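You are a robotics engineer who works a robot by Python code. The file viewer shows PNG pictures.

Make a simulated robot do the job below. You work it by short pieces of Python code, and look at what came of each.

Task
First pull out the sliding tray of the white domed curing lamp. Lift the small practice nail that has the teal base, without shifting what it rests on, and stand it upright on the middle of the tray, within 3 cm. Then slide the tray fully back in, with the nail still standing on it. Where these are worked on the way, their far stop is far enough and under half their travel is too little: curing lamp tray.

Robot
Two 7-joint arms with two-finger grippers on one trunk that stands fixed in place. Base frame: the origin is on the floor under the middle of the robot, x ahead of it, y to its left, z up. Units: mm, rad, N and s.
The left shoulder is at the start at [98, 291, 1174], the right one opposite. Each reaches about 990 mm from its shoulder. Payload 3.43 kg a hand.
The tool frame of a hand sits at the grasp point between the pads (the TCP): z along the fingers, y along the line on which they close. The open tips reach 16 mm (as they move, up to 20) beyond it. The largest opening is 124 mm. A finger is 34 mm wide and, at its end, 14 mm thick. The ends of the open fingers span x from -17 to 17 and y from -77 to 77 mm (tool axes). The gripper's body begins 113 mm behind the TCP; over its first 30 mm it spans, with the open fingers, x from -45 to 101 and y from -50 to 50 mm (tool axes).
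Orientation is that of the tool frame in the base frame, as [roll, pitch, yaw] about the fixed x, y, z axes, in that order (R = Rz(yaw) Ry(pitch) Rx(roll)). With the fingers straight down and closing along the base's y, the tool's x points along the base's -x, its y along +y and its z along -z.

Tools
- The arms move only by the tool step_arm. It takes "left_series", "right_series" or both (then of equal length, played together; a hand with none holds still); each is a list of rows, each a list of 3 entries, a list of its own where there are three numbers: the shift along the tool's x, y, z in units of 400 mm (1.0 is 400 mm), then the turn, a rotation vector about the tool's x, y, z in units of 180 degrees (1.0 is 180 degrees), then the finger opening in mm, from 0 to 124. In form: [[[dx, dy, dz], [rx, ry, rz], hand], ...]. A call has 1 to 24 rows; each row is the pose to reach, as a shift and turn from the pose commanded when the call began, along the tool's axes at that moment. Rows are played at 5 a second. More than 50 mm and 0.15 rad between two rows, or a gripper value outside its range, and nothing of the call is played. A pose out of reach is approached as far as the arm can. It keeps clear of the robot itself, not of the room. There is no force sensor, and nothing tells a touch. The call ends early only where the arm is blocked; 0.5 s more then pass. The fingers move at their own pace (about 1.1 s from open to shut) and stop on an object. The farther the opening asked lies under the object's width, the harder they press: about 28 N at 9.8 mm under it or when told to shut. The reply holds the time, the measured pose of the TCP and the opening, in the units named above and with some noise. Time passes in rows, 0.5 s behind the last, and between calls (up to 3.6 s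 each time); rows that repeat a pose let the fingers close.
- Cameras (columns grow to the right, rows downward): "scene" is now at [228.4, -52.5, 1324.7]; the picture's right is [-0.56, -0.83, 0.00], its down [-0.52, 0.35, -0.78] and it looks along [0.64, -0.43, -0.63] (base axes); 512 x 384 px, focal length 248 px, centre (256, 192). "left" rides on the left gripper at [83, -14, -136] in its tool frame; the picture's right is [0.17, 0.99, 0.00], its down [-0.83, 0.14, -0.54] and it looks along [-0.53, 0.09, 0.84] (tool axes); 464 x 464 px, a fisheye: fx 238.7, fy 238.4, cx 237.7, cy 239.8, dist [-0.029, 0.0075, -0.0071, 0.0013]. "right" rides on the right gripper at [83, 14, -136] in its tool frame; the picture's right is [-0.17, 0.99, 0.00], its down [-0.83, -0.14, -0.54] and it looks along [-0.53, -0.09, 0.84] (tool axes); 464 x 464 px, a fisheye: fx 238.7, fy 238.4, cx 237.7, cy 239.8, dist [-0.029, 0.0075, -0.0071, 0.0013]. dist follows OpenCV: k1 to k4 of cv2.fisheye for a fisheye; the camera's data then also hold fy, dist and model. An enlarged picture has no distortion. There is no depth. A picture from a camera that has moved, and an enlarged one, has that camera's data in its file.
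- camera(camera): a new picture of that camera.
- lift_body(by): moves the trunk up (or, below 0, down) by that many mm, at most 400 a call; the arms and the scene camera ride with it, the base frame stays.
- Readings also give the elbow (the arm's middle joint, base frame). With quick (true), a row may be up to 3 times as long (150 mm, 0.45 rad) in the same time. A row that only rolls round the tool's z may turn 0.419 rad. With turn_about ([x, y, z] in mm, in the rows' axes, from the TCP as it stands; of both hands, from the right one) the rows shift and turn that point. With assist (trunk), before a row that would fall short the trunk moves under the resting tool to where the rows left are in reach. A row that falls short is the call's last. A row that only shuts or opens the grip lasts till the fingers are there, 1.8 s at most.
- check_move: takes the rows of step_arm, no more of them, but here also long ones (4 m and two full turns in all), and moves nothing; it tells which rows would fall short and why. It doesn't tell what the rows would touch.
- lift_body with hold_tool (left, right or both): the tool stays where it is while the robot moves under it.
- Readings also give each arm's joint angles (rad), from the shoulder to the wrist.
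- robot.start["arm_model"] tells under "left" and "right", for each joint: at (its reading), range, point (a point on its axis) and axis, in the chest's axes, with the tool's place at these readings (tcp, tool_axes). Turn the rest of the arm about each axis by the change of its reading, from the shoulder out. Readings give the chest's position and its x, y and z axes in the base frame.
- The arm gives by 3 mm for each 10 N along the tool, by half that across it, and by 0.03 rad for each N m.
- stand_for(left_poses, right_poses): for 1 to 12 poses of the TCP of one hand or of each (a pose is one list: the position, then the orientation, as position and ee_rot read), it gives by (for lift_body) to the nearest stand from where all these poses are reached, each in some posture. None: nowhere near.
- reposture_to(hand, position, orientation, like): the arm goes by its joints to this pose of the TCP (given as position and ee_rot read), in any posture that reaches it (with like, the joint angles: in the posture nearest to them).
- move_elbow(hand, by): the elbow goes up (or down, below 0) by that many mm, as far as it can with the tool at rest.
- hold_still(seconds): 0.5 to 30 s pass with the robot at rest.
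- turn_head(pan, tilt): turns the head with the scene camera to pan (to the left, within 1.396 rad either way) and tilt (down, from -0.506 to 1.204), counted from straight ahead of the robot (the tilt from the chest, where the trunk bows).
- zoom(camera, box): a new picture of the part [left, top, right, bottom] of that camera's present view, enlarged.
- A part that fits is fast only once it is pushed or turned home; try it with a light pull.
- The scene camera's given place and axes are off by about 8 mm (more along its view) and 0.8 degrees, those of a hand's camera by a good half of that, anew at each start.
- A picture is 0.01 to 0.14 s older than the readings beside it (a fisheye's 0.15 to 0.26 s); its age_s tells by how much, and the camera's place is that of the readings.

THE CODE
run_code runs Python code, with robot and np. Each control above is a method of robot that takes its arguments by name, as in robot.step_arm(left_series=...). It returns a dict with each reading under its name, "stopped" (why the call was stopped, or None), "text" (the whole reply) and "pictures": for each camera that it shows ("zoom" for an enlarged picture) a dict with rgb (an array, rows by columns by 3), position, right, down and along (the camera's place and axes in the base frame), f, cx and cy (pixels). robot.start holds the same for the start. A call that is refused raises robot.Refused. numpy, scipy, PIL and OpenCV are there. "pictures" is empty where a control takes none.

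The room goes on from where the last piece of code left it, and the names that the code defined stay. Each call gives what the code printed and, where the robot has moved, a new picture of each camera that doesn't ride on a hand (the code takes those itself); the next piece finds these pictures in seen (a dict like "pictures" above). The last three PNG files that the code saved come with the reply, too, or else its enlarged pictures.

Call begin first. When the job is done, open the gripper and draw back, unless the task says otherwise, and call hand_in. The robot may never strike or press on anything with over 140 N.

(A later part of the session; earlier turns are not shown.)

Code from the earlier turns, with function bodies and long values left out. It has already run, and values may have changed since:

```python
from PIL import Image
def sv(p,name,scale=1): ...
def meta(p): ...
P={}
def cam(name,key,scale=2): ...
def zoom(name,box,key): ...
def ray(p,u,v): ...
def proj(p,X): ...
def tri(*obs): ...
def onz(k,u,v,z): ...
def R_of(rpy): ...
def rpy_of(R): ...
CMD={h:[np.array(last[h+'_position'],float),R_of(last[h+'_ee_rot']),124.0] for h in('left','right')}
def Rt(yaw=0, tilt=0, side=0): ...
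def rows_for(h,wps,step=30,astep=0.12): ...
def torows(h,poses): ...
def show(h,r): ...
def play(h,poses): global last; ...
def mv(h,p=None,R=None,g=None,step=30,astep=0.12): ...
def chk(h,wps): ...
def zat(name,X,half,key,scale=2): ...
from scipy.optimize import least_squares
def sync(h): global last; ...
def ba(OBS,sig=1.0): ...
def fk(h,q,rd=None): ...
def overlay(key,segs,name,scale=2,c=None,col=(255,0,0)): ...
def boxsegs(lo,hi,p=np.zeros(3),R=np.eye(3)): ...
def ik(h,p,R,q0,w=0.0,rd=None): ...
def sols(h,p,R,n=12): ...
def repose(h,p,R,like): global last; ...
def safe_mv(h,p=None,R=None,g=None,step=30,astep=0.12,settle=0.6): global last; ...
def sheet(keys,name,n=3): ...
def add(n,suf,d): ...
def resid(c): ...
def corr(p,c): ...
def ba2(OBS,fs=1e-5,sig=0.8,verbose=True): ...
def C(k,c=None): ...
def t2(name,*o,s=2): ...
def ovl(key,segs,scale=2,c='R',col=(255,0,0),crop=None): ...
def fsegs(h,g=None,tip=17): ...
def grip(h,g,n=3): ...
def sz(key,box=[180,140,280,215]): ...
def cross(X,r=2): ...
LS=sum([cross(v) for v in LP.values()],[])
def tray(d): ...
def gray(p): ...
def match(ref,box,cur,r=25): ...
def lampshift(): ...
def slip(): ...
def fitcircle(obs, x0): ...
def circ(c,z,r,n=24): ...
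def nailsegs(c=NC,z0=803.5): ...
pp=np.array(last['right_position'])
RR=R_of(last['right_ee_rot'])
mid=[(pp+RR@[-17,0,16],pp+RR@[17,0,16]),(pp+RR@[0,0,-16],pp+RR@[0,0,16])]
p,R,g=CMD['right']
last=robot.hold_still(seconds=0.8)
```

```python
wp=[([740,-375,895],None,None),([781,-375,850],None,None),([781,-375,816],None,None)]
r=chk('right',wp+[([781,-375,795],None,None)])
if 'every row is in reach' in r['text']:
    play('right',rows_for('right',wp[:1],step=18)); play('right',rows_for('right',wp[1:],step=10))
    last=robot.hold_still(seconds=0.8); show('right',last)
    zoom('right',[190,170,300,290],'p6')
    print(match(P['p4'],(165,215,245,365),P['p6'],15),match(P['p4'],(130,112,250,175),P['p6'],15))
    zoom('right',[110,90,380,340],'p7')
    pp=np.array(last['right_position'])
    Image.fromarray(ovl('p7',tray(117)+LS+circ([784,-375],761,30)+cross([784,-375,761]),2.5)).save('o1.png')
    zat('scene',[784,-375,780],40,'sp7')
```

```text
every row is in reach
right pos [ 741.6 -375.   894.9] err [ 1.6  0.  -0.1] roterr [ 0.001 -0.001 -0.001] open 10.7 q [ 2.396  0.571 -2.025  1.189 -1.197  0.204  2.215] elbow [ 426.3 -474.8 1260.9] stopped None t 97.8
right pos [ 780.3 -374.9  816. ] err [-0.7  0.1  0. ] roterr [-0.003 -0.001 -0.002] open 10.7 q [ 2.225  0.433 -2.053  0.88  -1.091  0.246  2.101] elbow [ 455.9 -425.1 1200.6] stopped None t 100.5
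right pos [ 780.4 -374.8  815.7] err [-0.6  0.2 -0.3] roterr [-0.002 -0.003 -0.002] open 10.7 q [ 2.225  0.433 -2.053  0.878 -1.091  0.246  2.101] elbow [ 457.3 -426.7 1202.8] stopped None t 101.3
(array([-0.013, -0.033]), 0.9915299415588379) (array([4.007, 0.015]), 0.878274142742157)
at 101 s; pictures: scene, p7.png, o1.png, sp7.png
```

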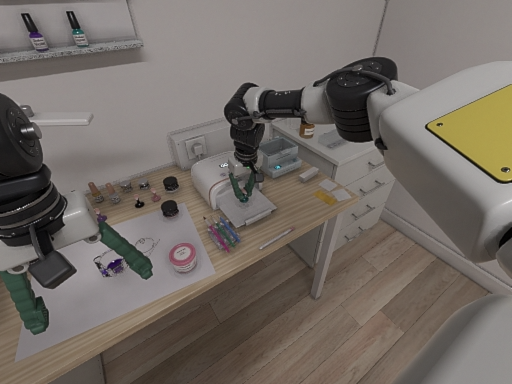

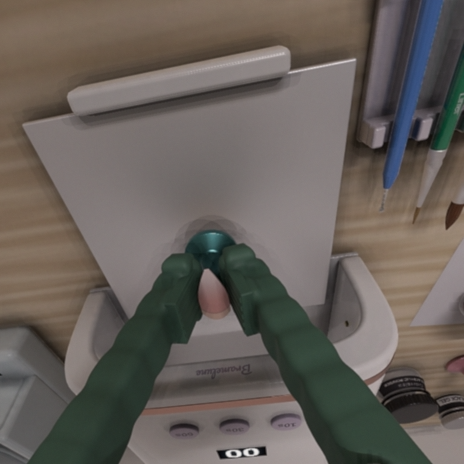

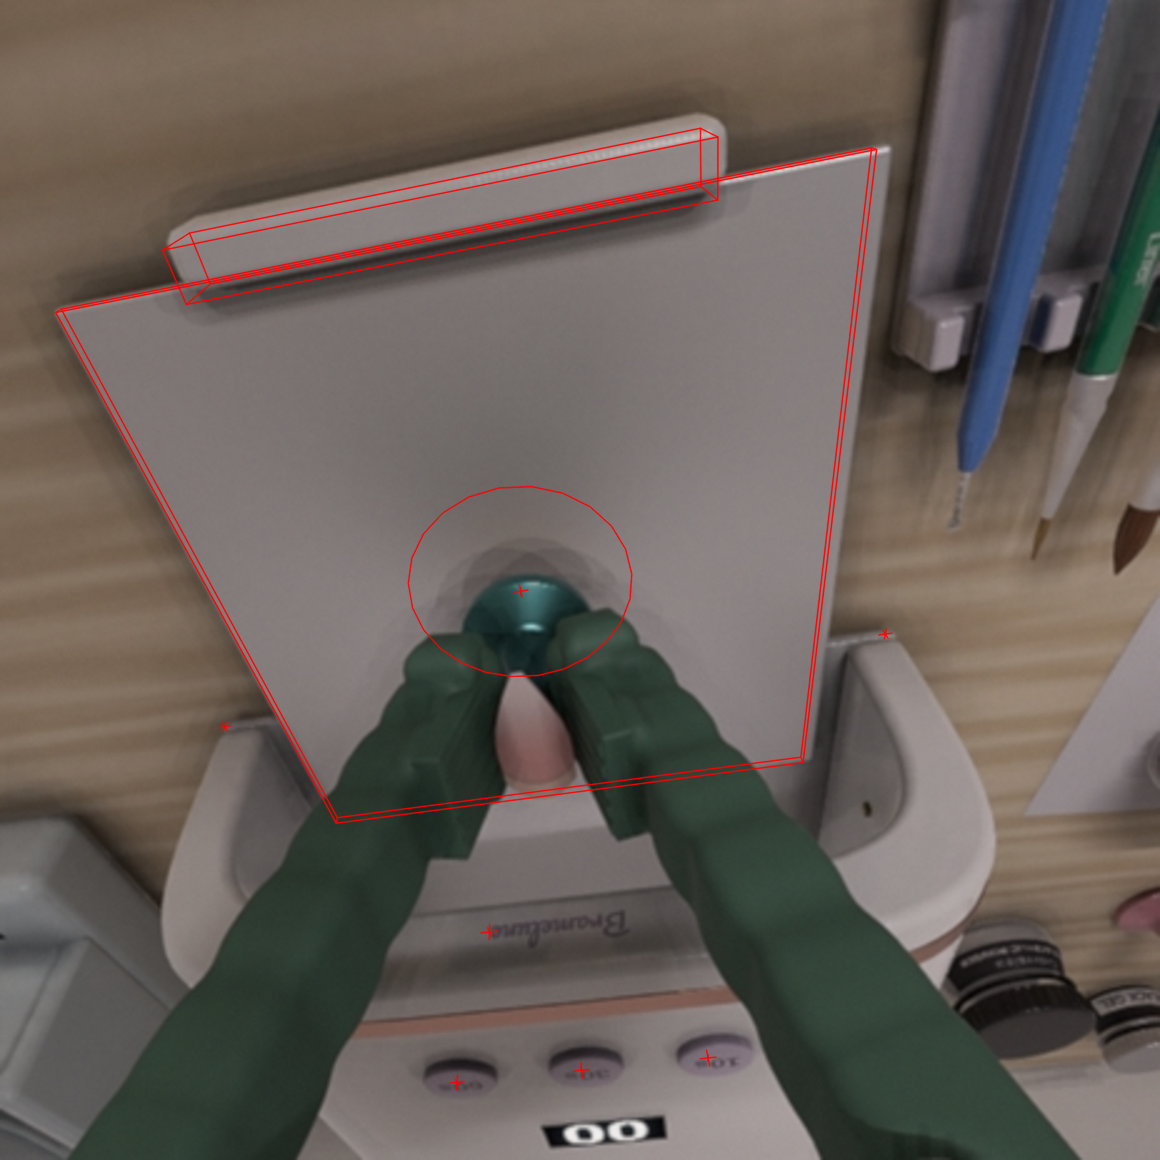

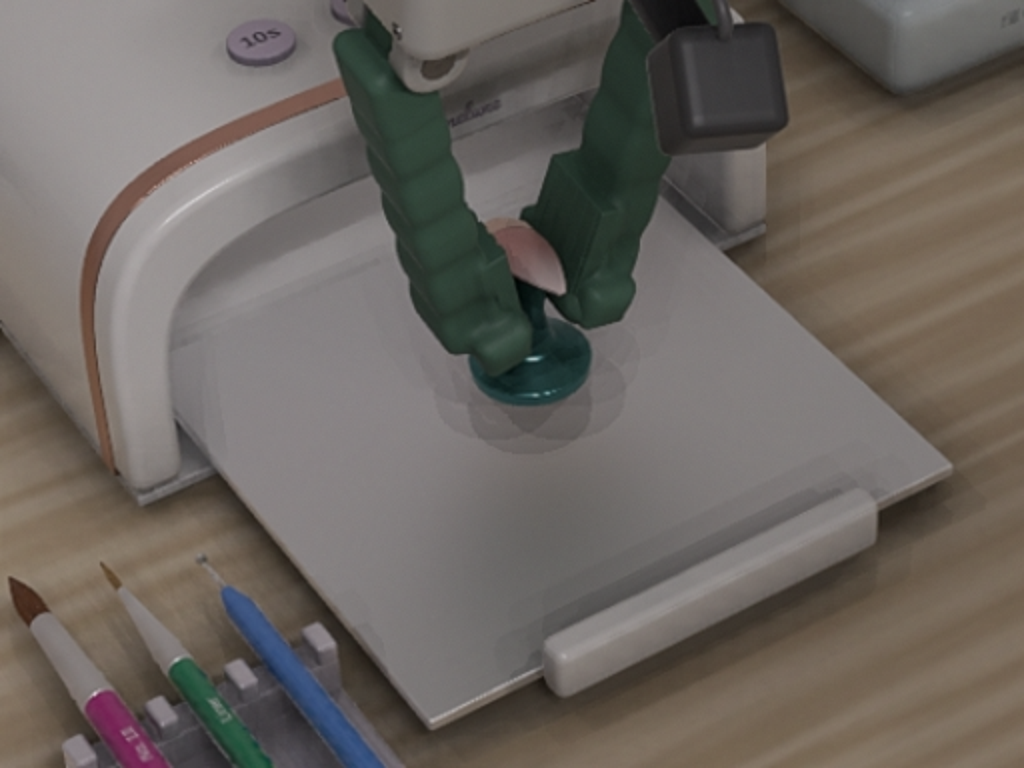

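```python
mv('right',[781.5,-374.5,799.5],step=4); last=robot.hold_still(seconds=0.6)
BX=[226,184,264,212.5]
ref=zoom('scene',BX,'d0'); zoom('right',[190,170,300,290],'dr0')
ims=[ref['rgb']]
for z in (798,796.5,795.3):
    mv('right',[781.5,-374.5,z],step=4); last=robot.hold_still(seconds=0.6)
    cur=zoom('scene',BX,'d1'); ims.append(cur['rgb']); zoom('right',[190,170,300,290],'dr1')
    print(' z',z,last['right_position'],'in hand',match(P['dr0'],(130,112,250,175),P['dr1'],15))
    if last['right_position'][2]-z>1.2: break
while len(ims)<4: ims.append(ims[-1]*0)
Image.fromarray(np.vstack([np.hstack(ims[:2]),np.hstack(ims[2:])]).astype(np.uint8)).resize((1400,1050),Image.BICUBIC).save('o1.png')
```

```text
right pos [ 782.3 -374.5  800.2] err [0.8 0.  0.7] roterr [-0.002 -0.001 -0.002] open 10.7 q [ 2.196  0.421 -2.053  0.848 -1.072  0.244  2.093] elbow [ 455.7 -422.7 1190.9] stopped None t 102.5
right pos [ 781.1 -373.8  799.4] err [-0.4  0.7  1.4] roterr [-0.002 -0.003 -0.002] open 10.7 q [ 2.192  0.424 -2.051  0.855 -1.07   0.239  2.094] elbow [ 458.5 -420.2 1186.7] stopped None t 103.7
 z 798 [781.4, -373.9, 799.3] in hand (array([0.048, 0.025]), 0.9903222918510437)
at 104 s; pictures: scene, d1.png, dr1.png, o1.png
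```

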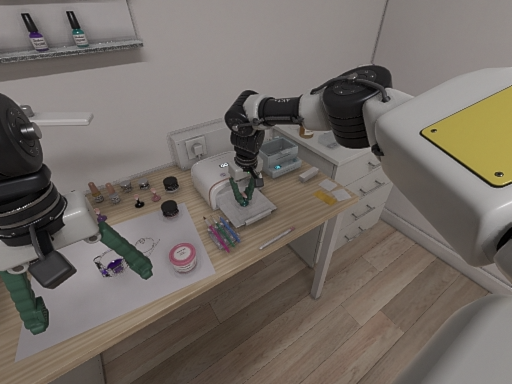

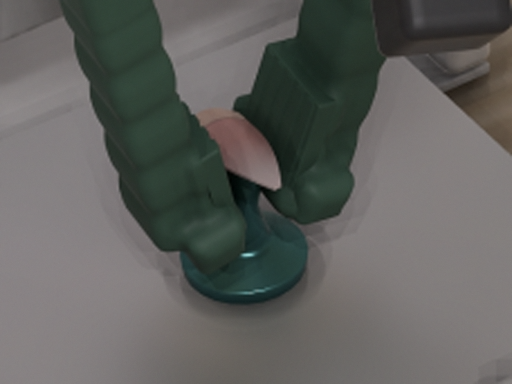

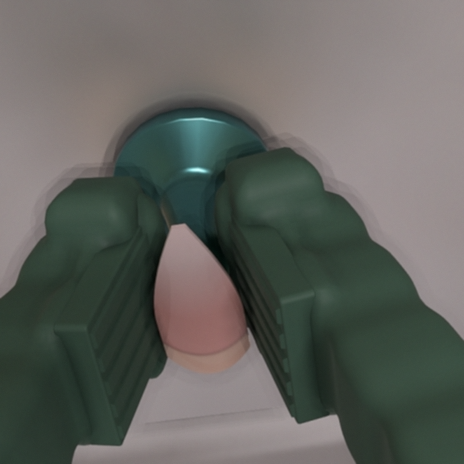

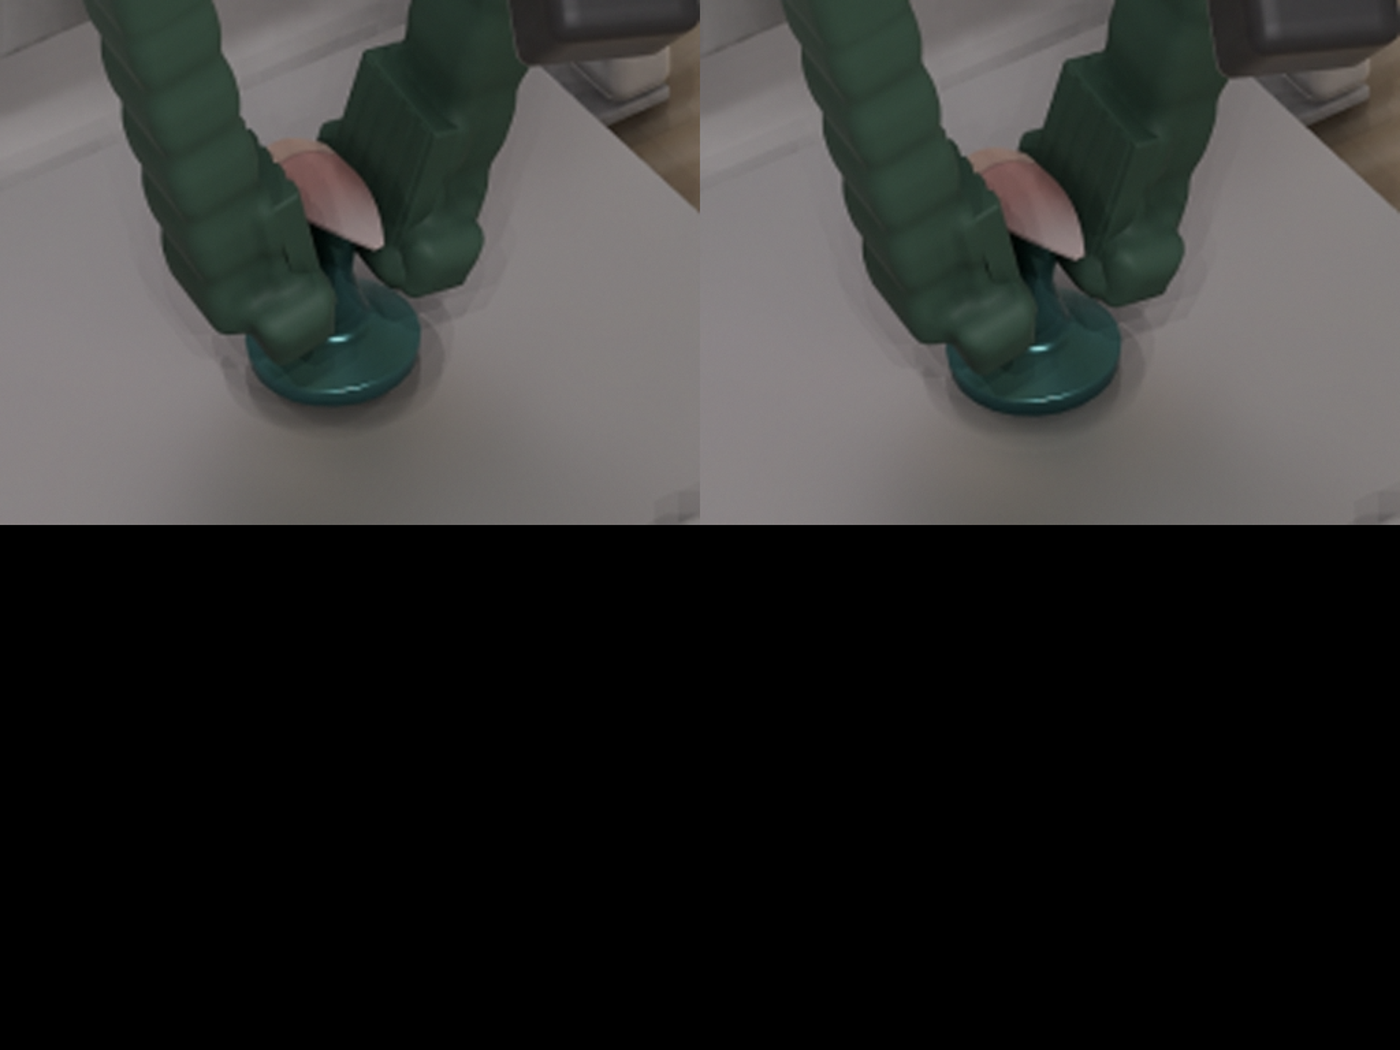

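```python
ref=P['d1']; ims=[ref['rgb']]
for z in (796.7,795.5,794.5):
    mv('right',[781.5,-374.5,z],step=4); last=robot.hold_still(seconds=0.6)
    cur=zoom('scene',BX,'d2'); ims.append(cur['rgb']); zoom('right',[190,170,300,290],'dr1')
    a,_=match(ref,(200,110,290,195),cur,15); b,_=match(ref,(420,58,505,120),cur,15)
    print(' z',z,last['right_position'],'nail moved px',a-b,'in hand',match(P['dr0'],(130,112,250,175),P['dr1'],15))
    if z<796.5 and (a-b)[1]-prev<0.6: break
    prev=(a-b)[1]
while len(ims)<4: ims.append(ims[-1]*0)
Image.fromarray(np.vstack([np.hstack(ims[:2]),np.hstack(ims[2:])]).astype(np.uint8)).resize((1400,1050),Image.BICUBIC).save('o1.png')
```

```text
right pos [ 781.3 -373.9  799.6] err [-0.2  0.6  2.9] roterr [-0.003 -0.003 -0.002] open 10.7 q [ 2.19   0.419 -2.053  0.843 -1.068  0.243  2.089] elbow [ 456.9 -419.5 1189.2] stopped None t 104.8
 z 796.7 [781.3, -374.0, 799.6] nail moved px [-0.479 -1.366] in hand (array([-0.103,  0.051]), 0.9844299554824829)
right pos [ 781.3 -374.   799.5] err [-0.2  0.5  4. ] roterr [-0.002 -0.003 -0.002] open 10.7 q [ 2.19   0.421 -2.053  0.843 -1.068  0.243  2.091] elbow [ 457.6 -421.7 1190.8] stopped None t 105.8
 z 795.5 [781.3, -374.0, 799.5] nail moved px [-0.411 -1.352] in hand (array([-0.11 ,  0.043]), 0.9842530488967896)
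at 106 s; pictures: scene, d2.png, dr1.png, o1.png
```

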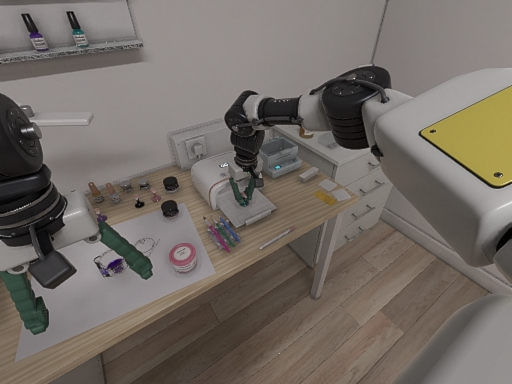

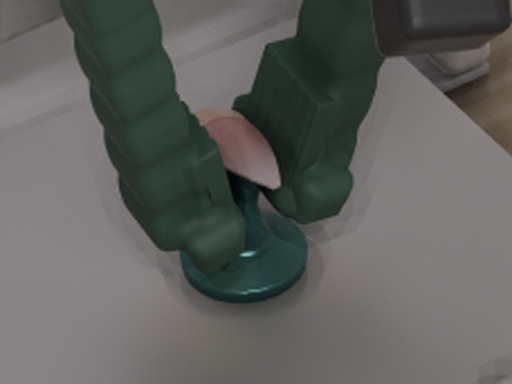

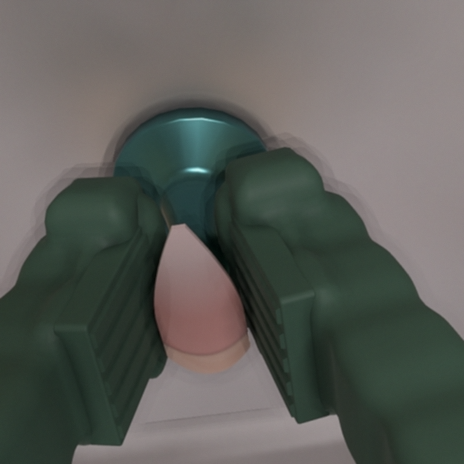

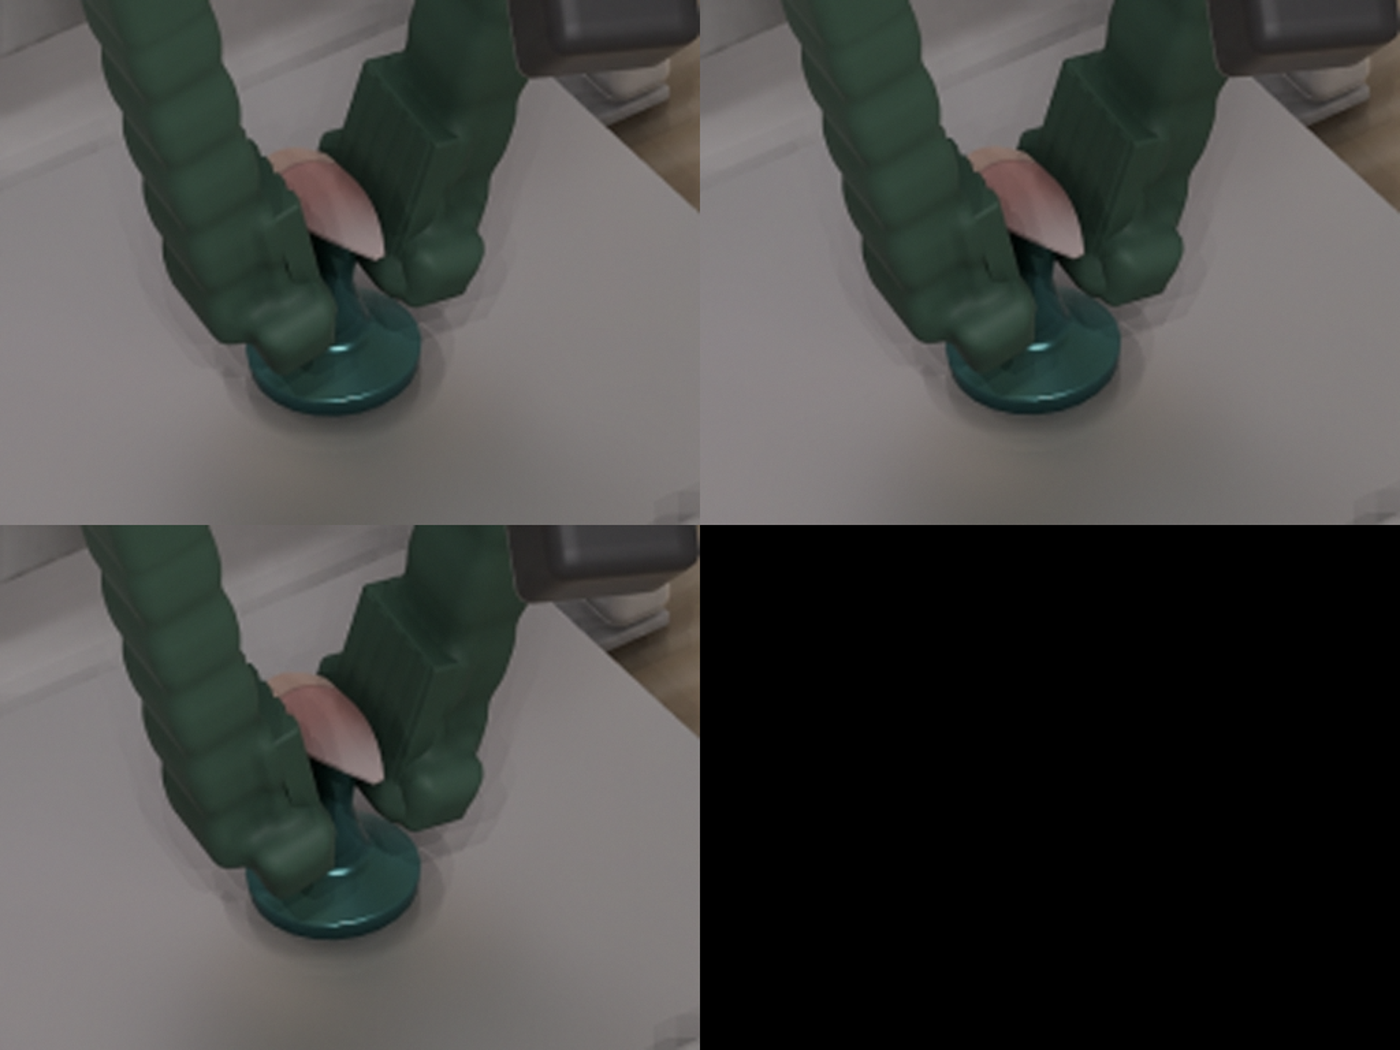

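```python
print(last['text'])
zoom('scene',[210,178,280,230.5],'h1'); sv(P['h1'],'h1.png',2.5)
zoom('right',[110,70,380,340],'h2'); sv(P['h2'],'h2.png',2.5)
zoom('right',[208,188,278,258],'h3'); sv(P['h3'],'h3.png',2)
```

```text
time_s: 106.4
left_position: [510.9, 44.7, 1007.5]
left_ee_rot: [-3.14, 0.0, 3.142]
left_opening: 124.0
left_joint angles: [2.798, 0.108, -1.983, 1.815, -1.089, 0.539, -3.005]
left_elbow: [410.2, 304.9, 1412.6]
right_position: [781.3, -374.0, 799.5]
right_ee_rot: [-3.14, 0.178, 3.14]
right_opening: 10.7
right_joint angles: [2.19, 0.419, -2.053, 0.843, -1.068, 0.243, 2.089]
right_elbow: [457.6, -421.7, 1190.8]
trunk travel left (down, up): [-346.0, 245.0]
chest position: [78.0, 0.6, 1204.0]
chest axes: [[0.8336, -0.0001, -0.5523], [0.0, 1.0, -0.0002], [0.5523, 0.0001, 0.8336]]
head pan, tilt: [-0.595, 0.682]
at 106 s; pictures: h1.png, h2.png, h3.png
```

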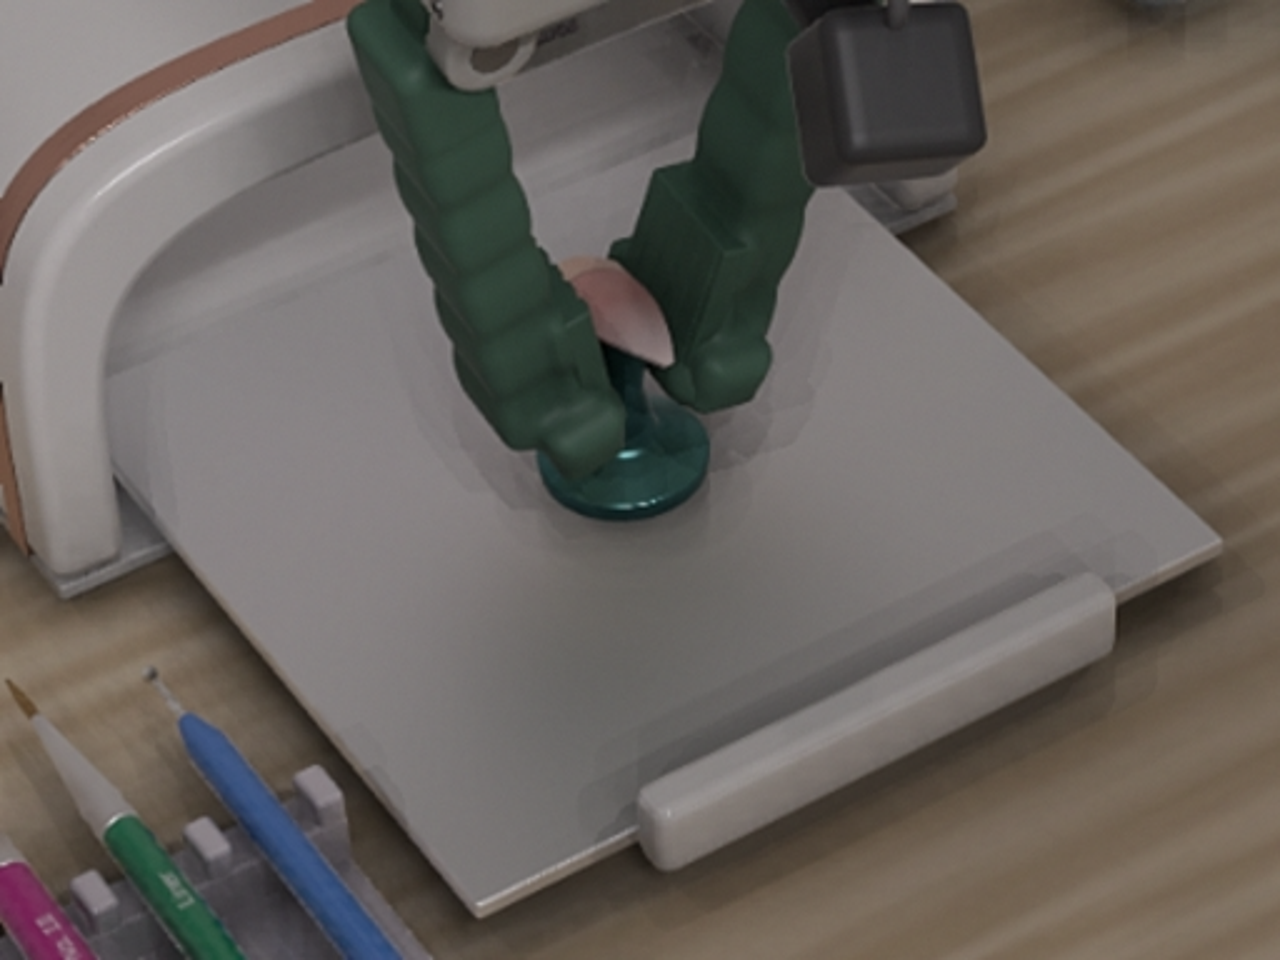

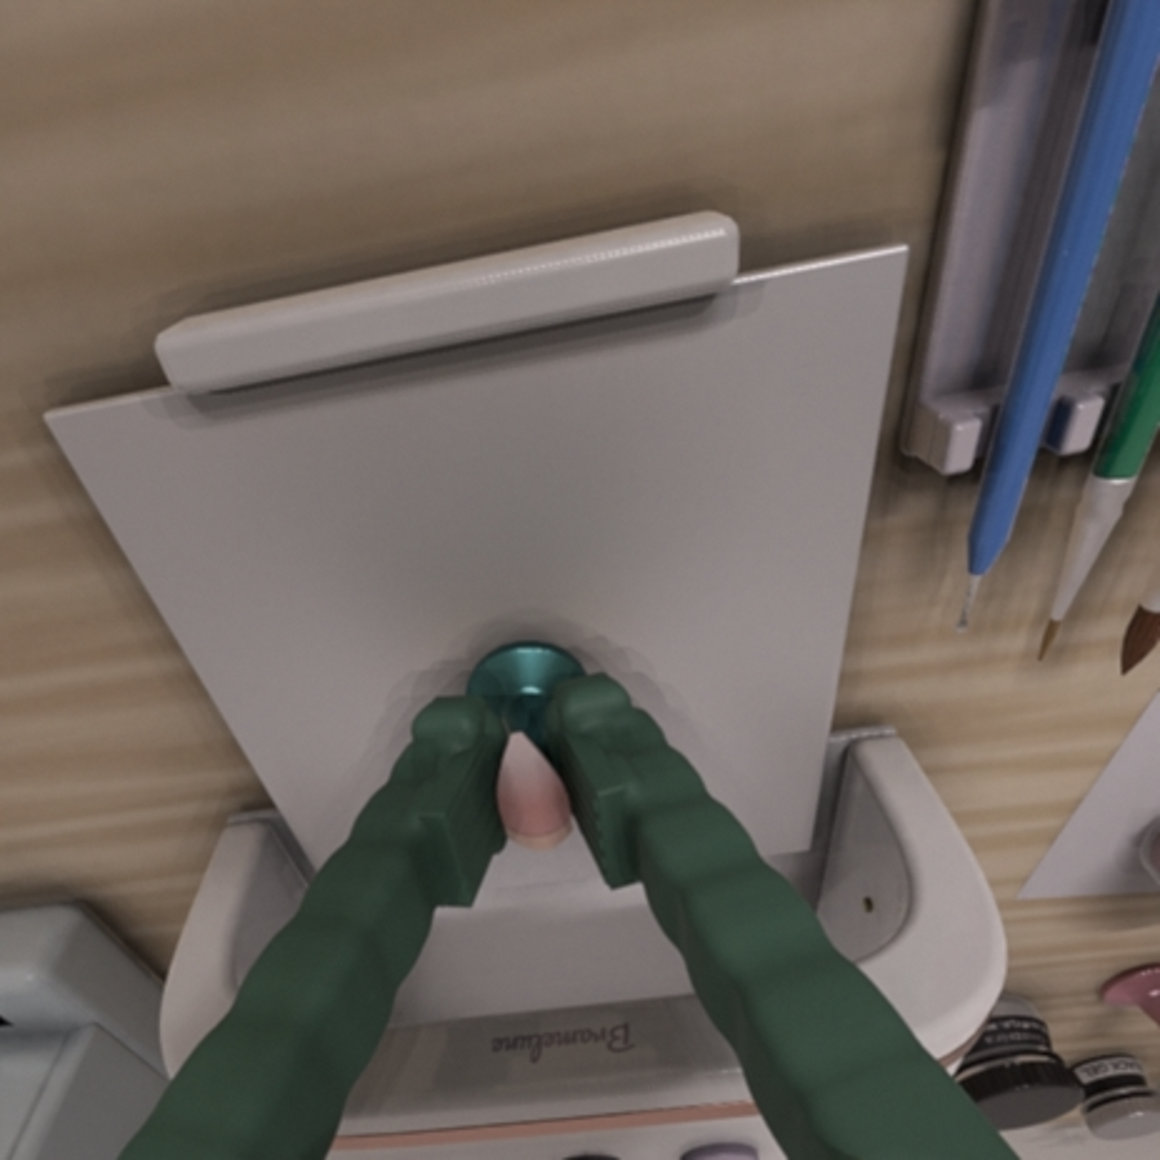

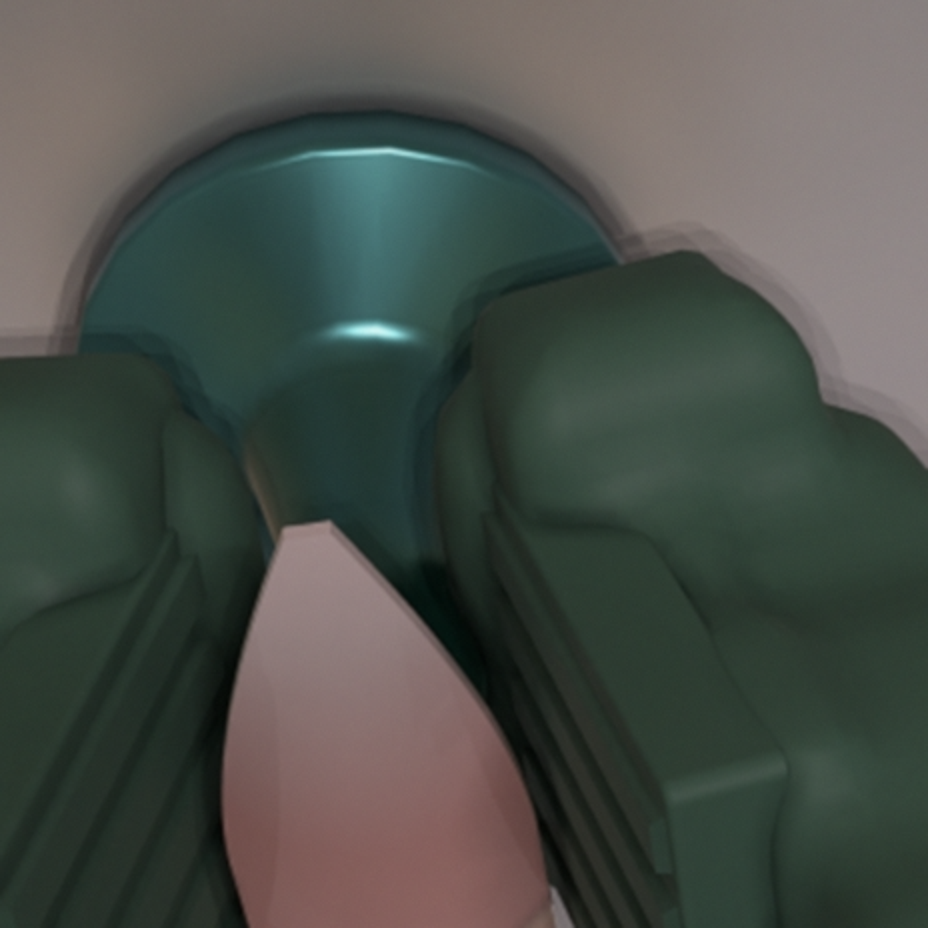

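```python
com={'tL':((478,908),(906,247)),'tR':((1221,542),(46,414)),'bL':((63,591),(893,729)),'bR':((955,203),(228,819)),'ball':((151,675),(962,626)),'liner':((8,680),(1041,660)),'blue':((187,719),(977,573))}
qh=P[C('h2')]
def cres(x):
    P['h1*']=corr(P['h1'],x[:6]); r=[]
    for i,(n,(a,b)) in enumerate(com.items()):
        X=x[6+3*i:9+3*i]; r+=list(proj(P['h1*'],X)-np.array(a)/2.5)+list(proj(qh,X)-np.array(b)/2.5)
    Xs=x[6:].reshape(-1,3)
    r+=[(np.linalg.norm(Xs[0]-Xs[1])-164.5)/1.0,(Xs[0,2]-Xs[1,2])/0.3,(Xs[2,2]-Xs[3,2])/0.3,(Xs[0,2]-Xs[2,2]-7)/1.0]
    return np.r_[r,x[:3]/0.012,x[3:6]/8]
X0=[tri(('h1',a[0]/2.5,a[1]/2.5),('h2*',b[0]/2.5,b[1]/2.5))[0] for a,b in com.values()]
s=least_squares(cres,np.r_[np.zeros(6),np.ravel(X0)],x_scale=np.r_[[.001]*3,[1]*24]); cres(s.x); print(s.x[:6]); print(s.x[6:].reshape(-1,3)); print(s.fun)
C('h3')
obs={'h1*':[(u/2.5,v/2.5) for u,v in [(627,521),(560,503),(690,496),(590,517),(660,514)]],'h3*':[(u/2,v/2) for u,v in [(360,110),(240,133),(470,126),(160,190),(550,170)]]}
def fr(x): return [np.hypot(*(onz(k,u,v,x[2])[:2]-x[:2]))-16.4 for k in obs for u,v in obs[k]]
f=least_squares(fr,[783,-375,762]); print('foot',f.x,f.fun)
```

```text
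[ -0.007  -0.006   0.012  -0.368  -0.787 -11.66 ]
[[ 702.33  -292.077  761.631]
 [ 701.393 -455.809  761.629]
 [ 822.872 -270.927  755.245]
 [ 821.125 -478.54   755.244]
 [ 778.561 -268.594  770.33 ]
 [ 792.253 -246.544  770.514]
 [ 764.768 -268.681  770.344]]
[ 0.243 -0.015  0.574  0.188  0.369  0.236 -0.102  0.407 -0.245  0.237 -0.485 -0.067 -0.064  0.036 -0.101  0.028 -0.103 -0.148 -0.074 -0.224 -0.112 -0.191
 -0.074 -0.292 -0.105 -0.132 -0.078 -0.195 -0.765  0.005  0.003 -0.614 -0.598 -0.479  1.038 -0.046 -0.098 -1.458]
foot [ 784.341 -373.786  763.265] [ 0.118 -0.019 -0.246 -0.009 -0.039  0.092  0.248  0.043 -0.094 -0.176]
at 106 s; pictures: none, as the robot has not moved
```

```python
p,R,g=CMD['right']
play('right',[(p+[0,0,dz],R,g) for dz in (4,8,8)]); last=robot.hold_still(seconds=0.6); show('right',last); print(last['chest position'])
```

```text
right pos [ 781.7 -374.4  804. ] err [0.2 0.1 0.5] roterr [-0.002 -0.003 -0.002] open 10.7 q [ 2.199  0.424 -2.047  0.852 -1.077  0.241  2.091] elbow [ 455.1 -423.1 1194.4] stopped None t 107.2
right pos [ 781.8 -374.4  803.9] err [0.3 0.1 0.4] roterr [-0.002 -0.003 -0.002] open 10.7 q [ 2.199  0.424 -2.047  0.852 -1.077  0.241  2.089] elbow [ 455.1 -423.1 1194.4] stopped None t 107.8
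[78.5, 0.4, 1204.0]
at 108 s; pictures: scene
```

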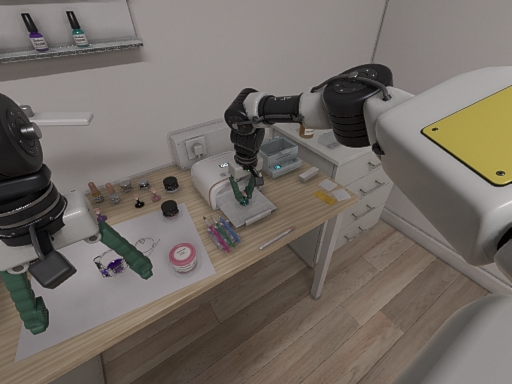

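```python
p,R,g=CMD['right']
play('right',[(p+[0,0,dz],R,g) for dz in (-2,-4,-6,-6.5)]); last=robot.hold_still(seconds=0.8); show('right',last)
cur=zoom('scene',BX,'d3'); zoom('right',[190,170,300,290],'dr1')
a,_=match(P['d1'],(200,110,290,195),cur,15); b,_=match(P['d1'],(420,58,505,120),cur,15)
print('nail moved px',a-b,'in hand',match(P['dr0'],(130,112,250,175),P['dr1'],15))
```

```text
right pos [ 781.6 -375.9  797.7] err [ 0.1 -1.4  0.7] roterr [-0.003 -0.003 -0.002] open 10.7 q [ 2.189  0.419 -2.047  0.84  -1.072  0.241  2.086] elbow [ 455.7 -422.1 1189.5] stopped None t 108.8
right pos [ 781.5 -375.8  797.6] err [ 0.  -1.3  0.6] roterr [-0.003 -0.003 -0.002] open 10.7 q [ 2.189  0.419 -2.047  0.84  -1.072  0.241  2.086] elbow [ 456.8 -422.8 1189. ] stopped None t 109.6
nail moved px [ 0.351 -2.309] in hand (array([-0.151,  0.104]), 0.9835505485534668)
at 110 s; pictures: scene, d3.png, dr1.png
```

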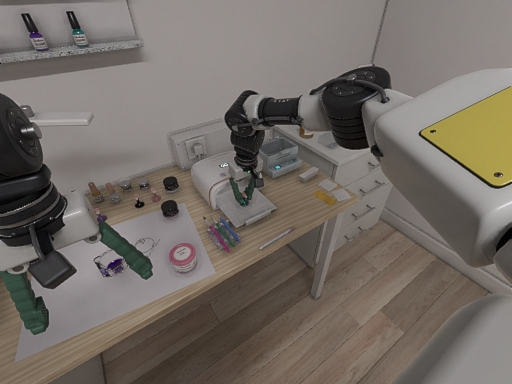

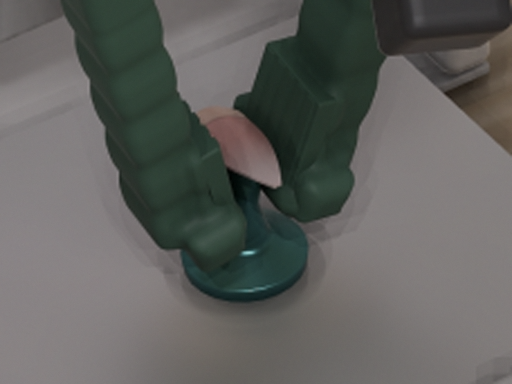

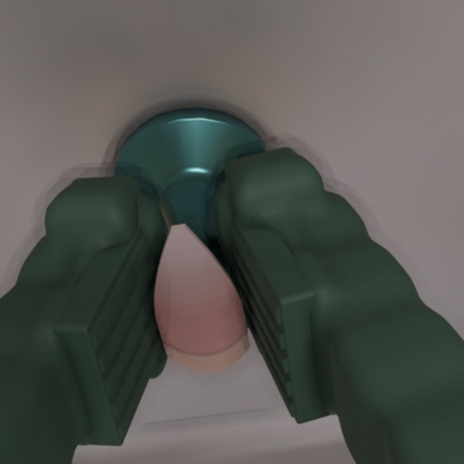

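```python
p,R,g=CMD['right']
play('right',[(p+[0,0,0.8],R,g) for g in (8,14,20,27,34,40,40)]); last=robot.hold_still(seconds=0.5)
cur=zoom('scene',BX,'d4')
mv('right',[778,-374.5,850],step=9)
safe_mv('right',[700,-375,870],Rt(0,20),g=100,step=20,settle=1.0)
zat('right',[784,-375,780],100,'t2')
Image.fromarray(ovl('t2',tray(117)+LS+nailsegs(np.array([784,-374.5]),761.6),2.5)).save('o1.png')
zat('scene',[784,-375,780],40,'sp8')
```

```text
right pos [ 782.  -373.3  798.8] err [0.5 1.2 1. ] roterr [-0.003 -0.003 -0.002] open 40.5 q [ 2.189  0.419 -2.046  0.843 -1.073  0.239  2.086] elbow [ 458.7 -421.  1190.9] stopped None t 112.2
right pos [ 778.8 -372.6  849.9] err [ 0.8  1.9 -0.1] roterr [-0.003 -0.003 -0.002] open 40.5 q [ 2.279  0.445 -2.051  0.916 -1.133  0.258  2.112] elbow [ 452.8 -430.9 1224.8] stopped None t 114.4
right pos [ 701.7 -375.   871. ] err [1.7 0.  1. ] roterr [ 0.003 -0.003 -0.002] open 100.2 q [ 2.339  0.798 -1.934  1.602 -1.089 -0.129  2.367] elbow [ 384.8 -545.4 1237.8] stopped None t 116.1
at 117 s; pictures: scene, t2.png, o1.png, sp8.png
```

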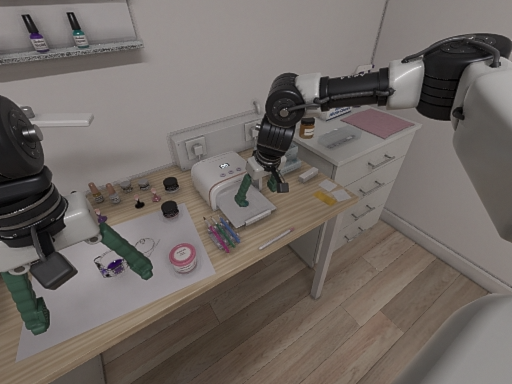

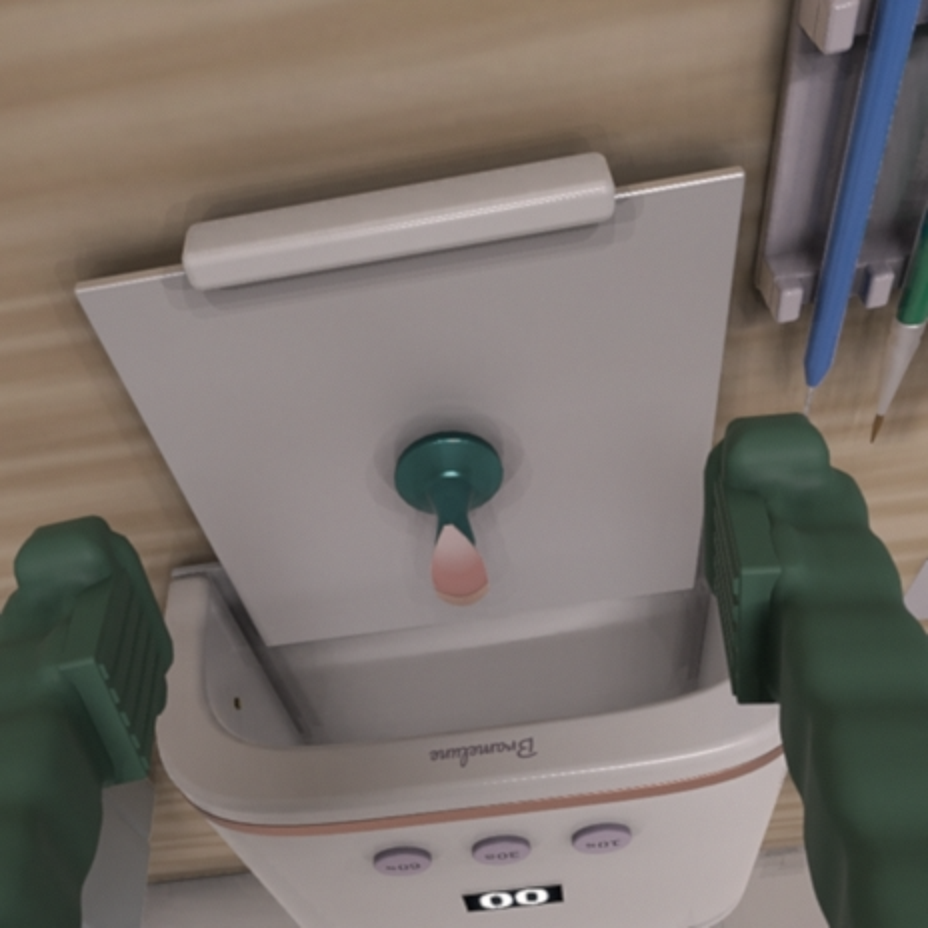

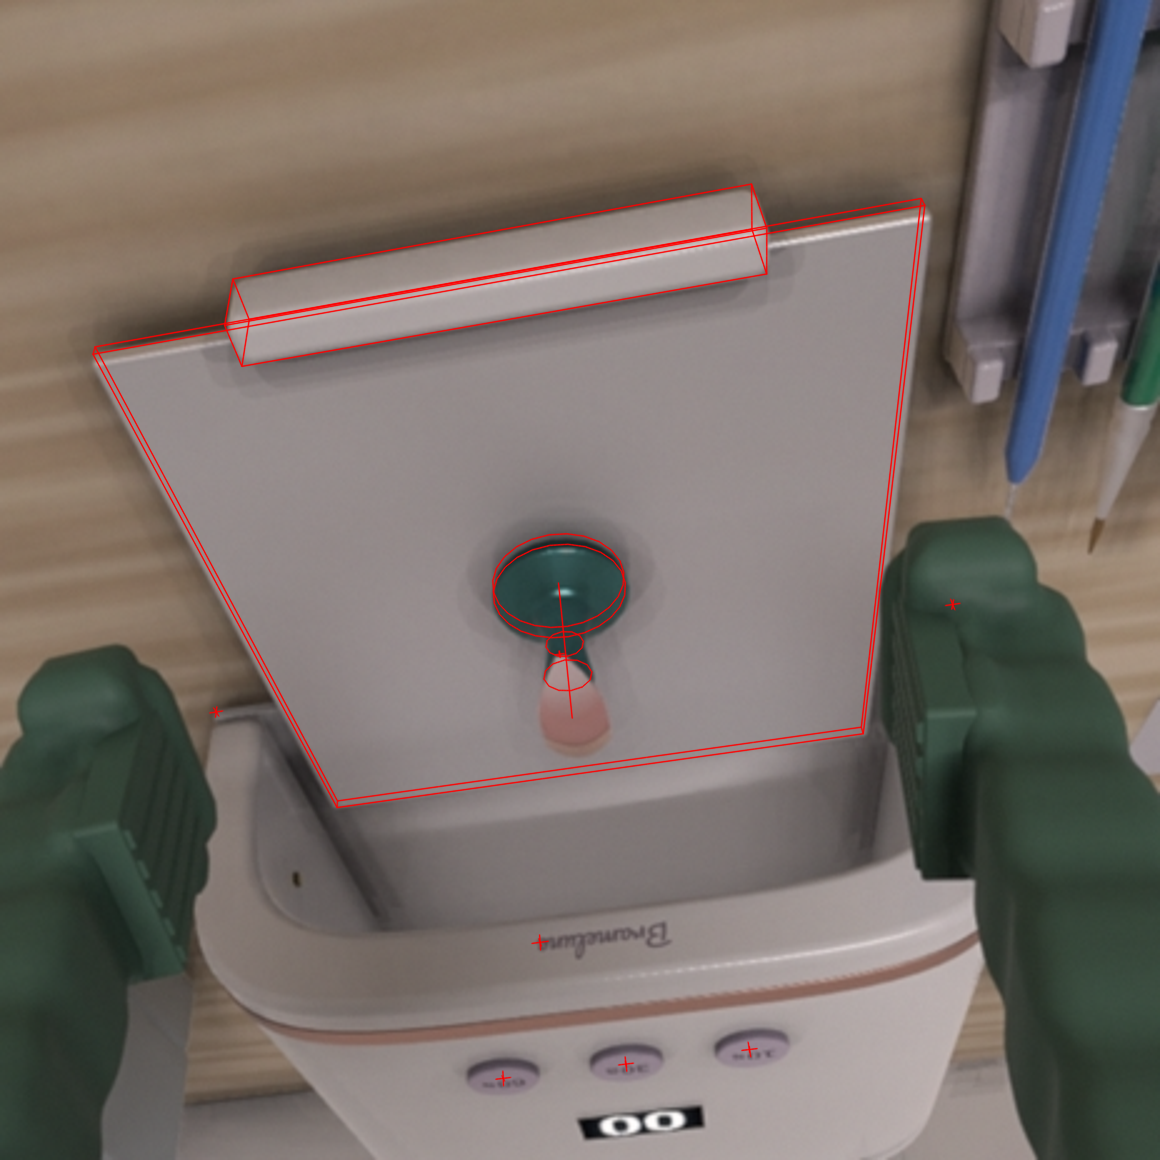

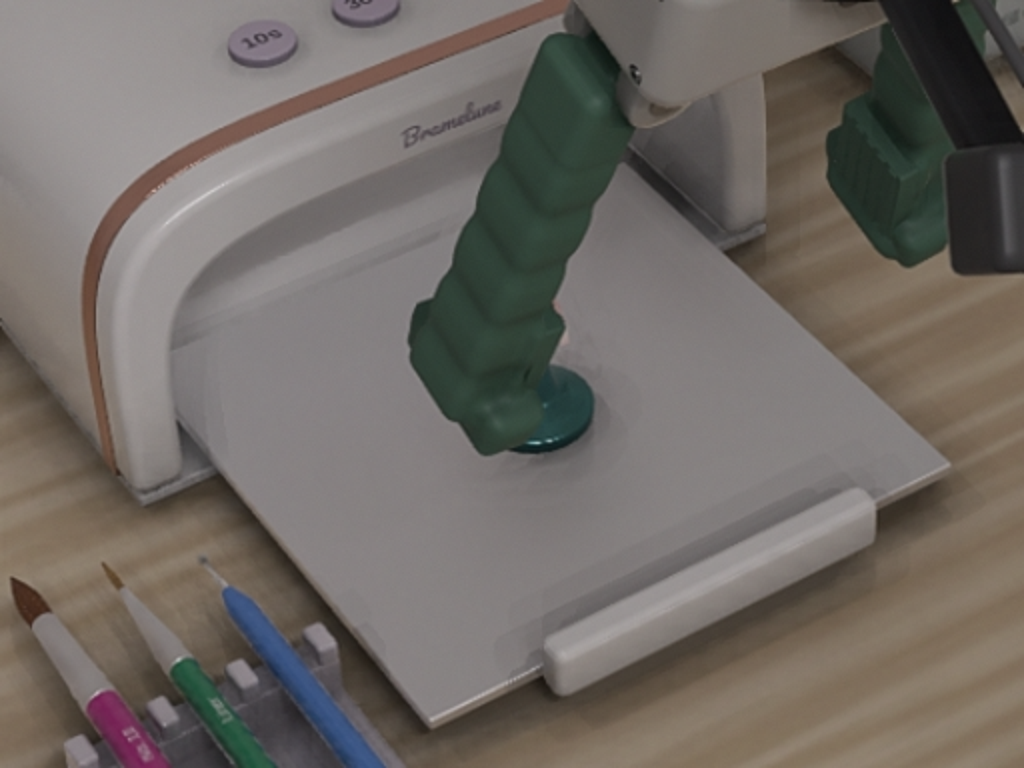

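```python
safe_mv('right',[686,-375,812],Rt(0,15),g=116,step=15,settle=0)
safe_mv('right',[688,-375,780.5],g=114,step=7,settle=0.8)
zoom('right',[130,150,340,360],'g6')
Image.fromarray(np.hstack([P['g6']['rgb'],P['g5']['rgb']]).astype(np.uint8)).resize((1392,696),Image.BICUBIC).save('o1.png')
print('bar vs earlier hold (mm)',match(P['g4'],(125,150,355,230),P['g6'],15)[0]*0.45)
```

```text
right pos [ 684.7 -375.2  812.9] err [-1.3 -0.2  0.9] roterr [-0.003 -0.001 -0.   ] open 115.2 q [ 2.318  0.75  -2.03   1.555 -1.04  -0.073  2.375] elbow [ 397.7 -531.7 1219. ] stopped None t 118.4
right pos [ 689.3 -373.4  782.8] err [1.3 1.6 2.3] roterr [-0.001  0.001  0.   ] open 114.5 q [ 2.251  0.735 -2.03   1.511 -0.993 -0.096  2.349] elbow [ 399.  -529.2 1197.7] stopped None t 119.9
bar vs earlier hold (mm) [ 2.318 -1.353]
at 121 s; pictures: scene, g6.png, o1.png
```

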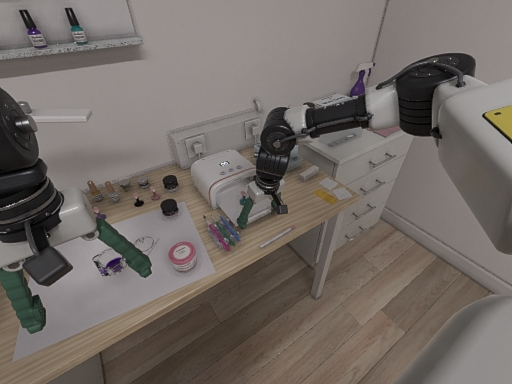

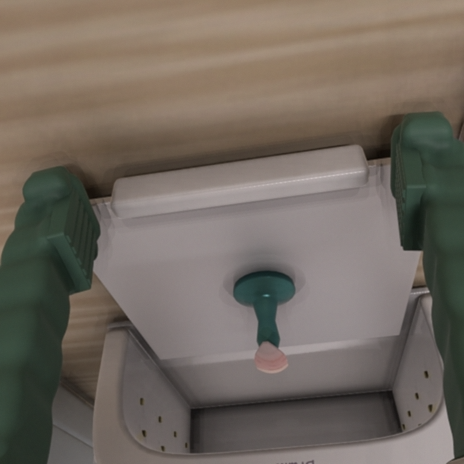

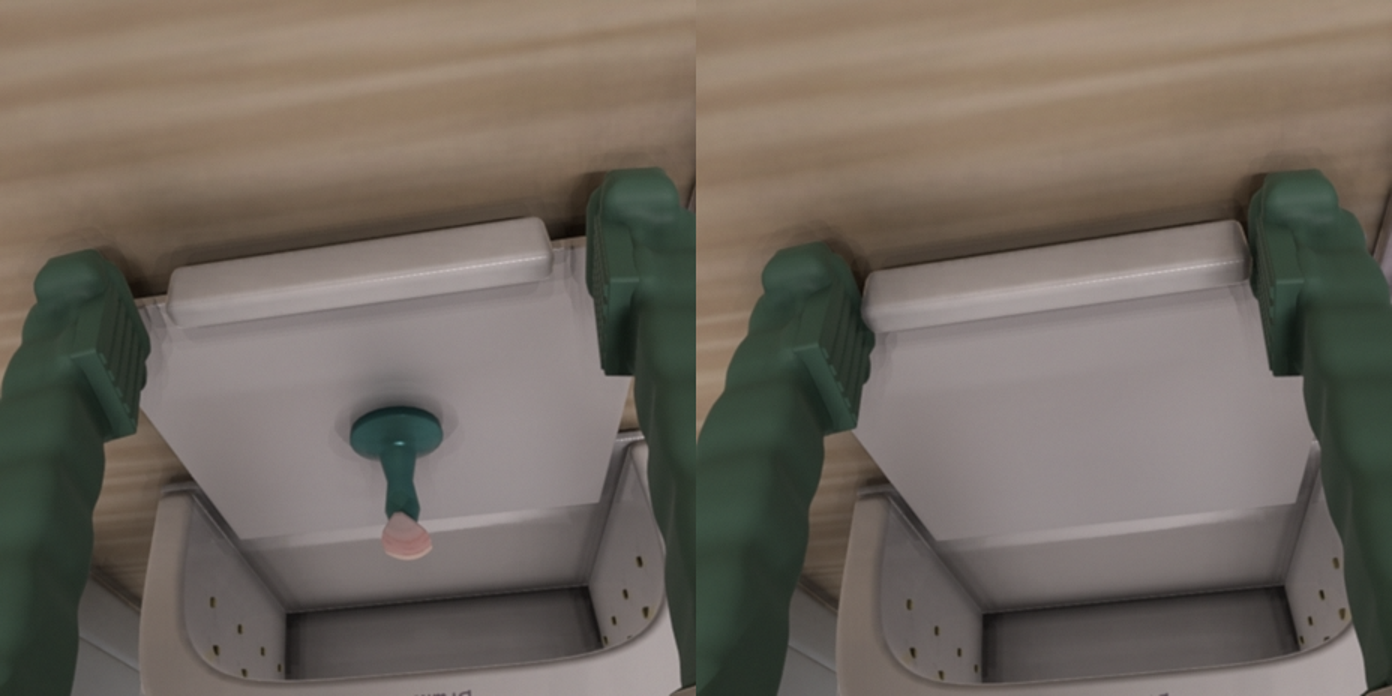

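```python
grip('right',104);grip('right',94); last=robot.hold_still(seconds=0.5); show('right',last)
zoom('right',[130,150,340,360],'g7')
p,R,g=CMD['right']
if 98<last['right_opening']<102:
    xs=[1,3,6]+list(range(10,58,4))+[57,59,60]
    play('right',[(p+[x,0,0],R,g) for x in xs]); last=robot.hold_still(seconds=0.6)
    zoom('right',[130,150,340,360],'g8')
    print('bar',match(P['g7'],(125,150,355,230),P['g8'],15),'nail',match(P['g7'],(228,265,302,335),P['g8'],15),'lamp',lampshift())
    sv(P['g8'],'g8.png',2); sz('sp9')
```

```text
right pos [ 689.2 -373.5  782.9] err [1.2 1.5 2.4] roterr [-0.001  0.001  0.   ] open 103.5 q [ 2.251  0.735 -2.03   1.511 -0.993 -0.096  2.349] elbow [ 399.  -529.2 1197.7] stopped None t 121.7
right pos [ 689.2 -373.5  782.9] err [1.2 1.5 2.4] roterr [-0.001  0.001  0.   ] open 99.8 q [ 2.253  0.735 -2.03   1.511 -0.993 -0.096  2.349] elbow [ 399.  -529.2 1197.7] stopped None t 122.7
right pos [ 689.2 -373.5  782.9] err [1.2 1.5 2.4] roterr [-0.001  0.001  0.   ] open 99.8 q [ 2.253  0.735 -2.03   1.511 -0.993 -0.096  2.349] elbow [ 399.  -529.2 1197.7] stopped None t 123.2
right pos [ 747.7 -374.2  781.4] err [-0.3  0.8  0.9] roterr [-0.002  0.003 -0.001] open 99.8 q [ 2.231  0.599 -2.044  1.225 -0.972  0.035  2.248] elbow [ 429.  -480.8 1191. ] stopped None t 127.0
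bar (array([-0.236, -0.09 ]), 0.9968209266662598) nail (array([-0.011,  0.183]), 0.9837542176246643) lamp (array([0.671, 0.785]), 0.9825185537338257)
at 128 s; pictures: scene, g7.png, g8.png, sp9.png
```

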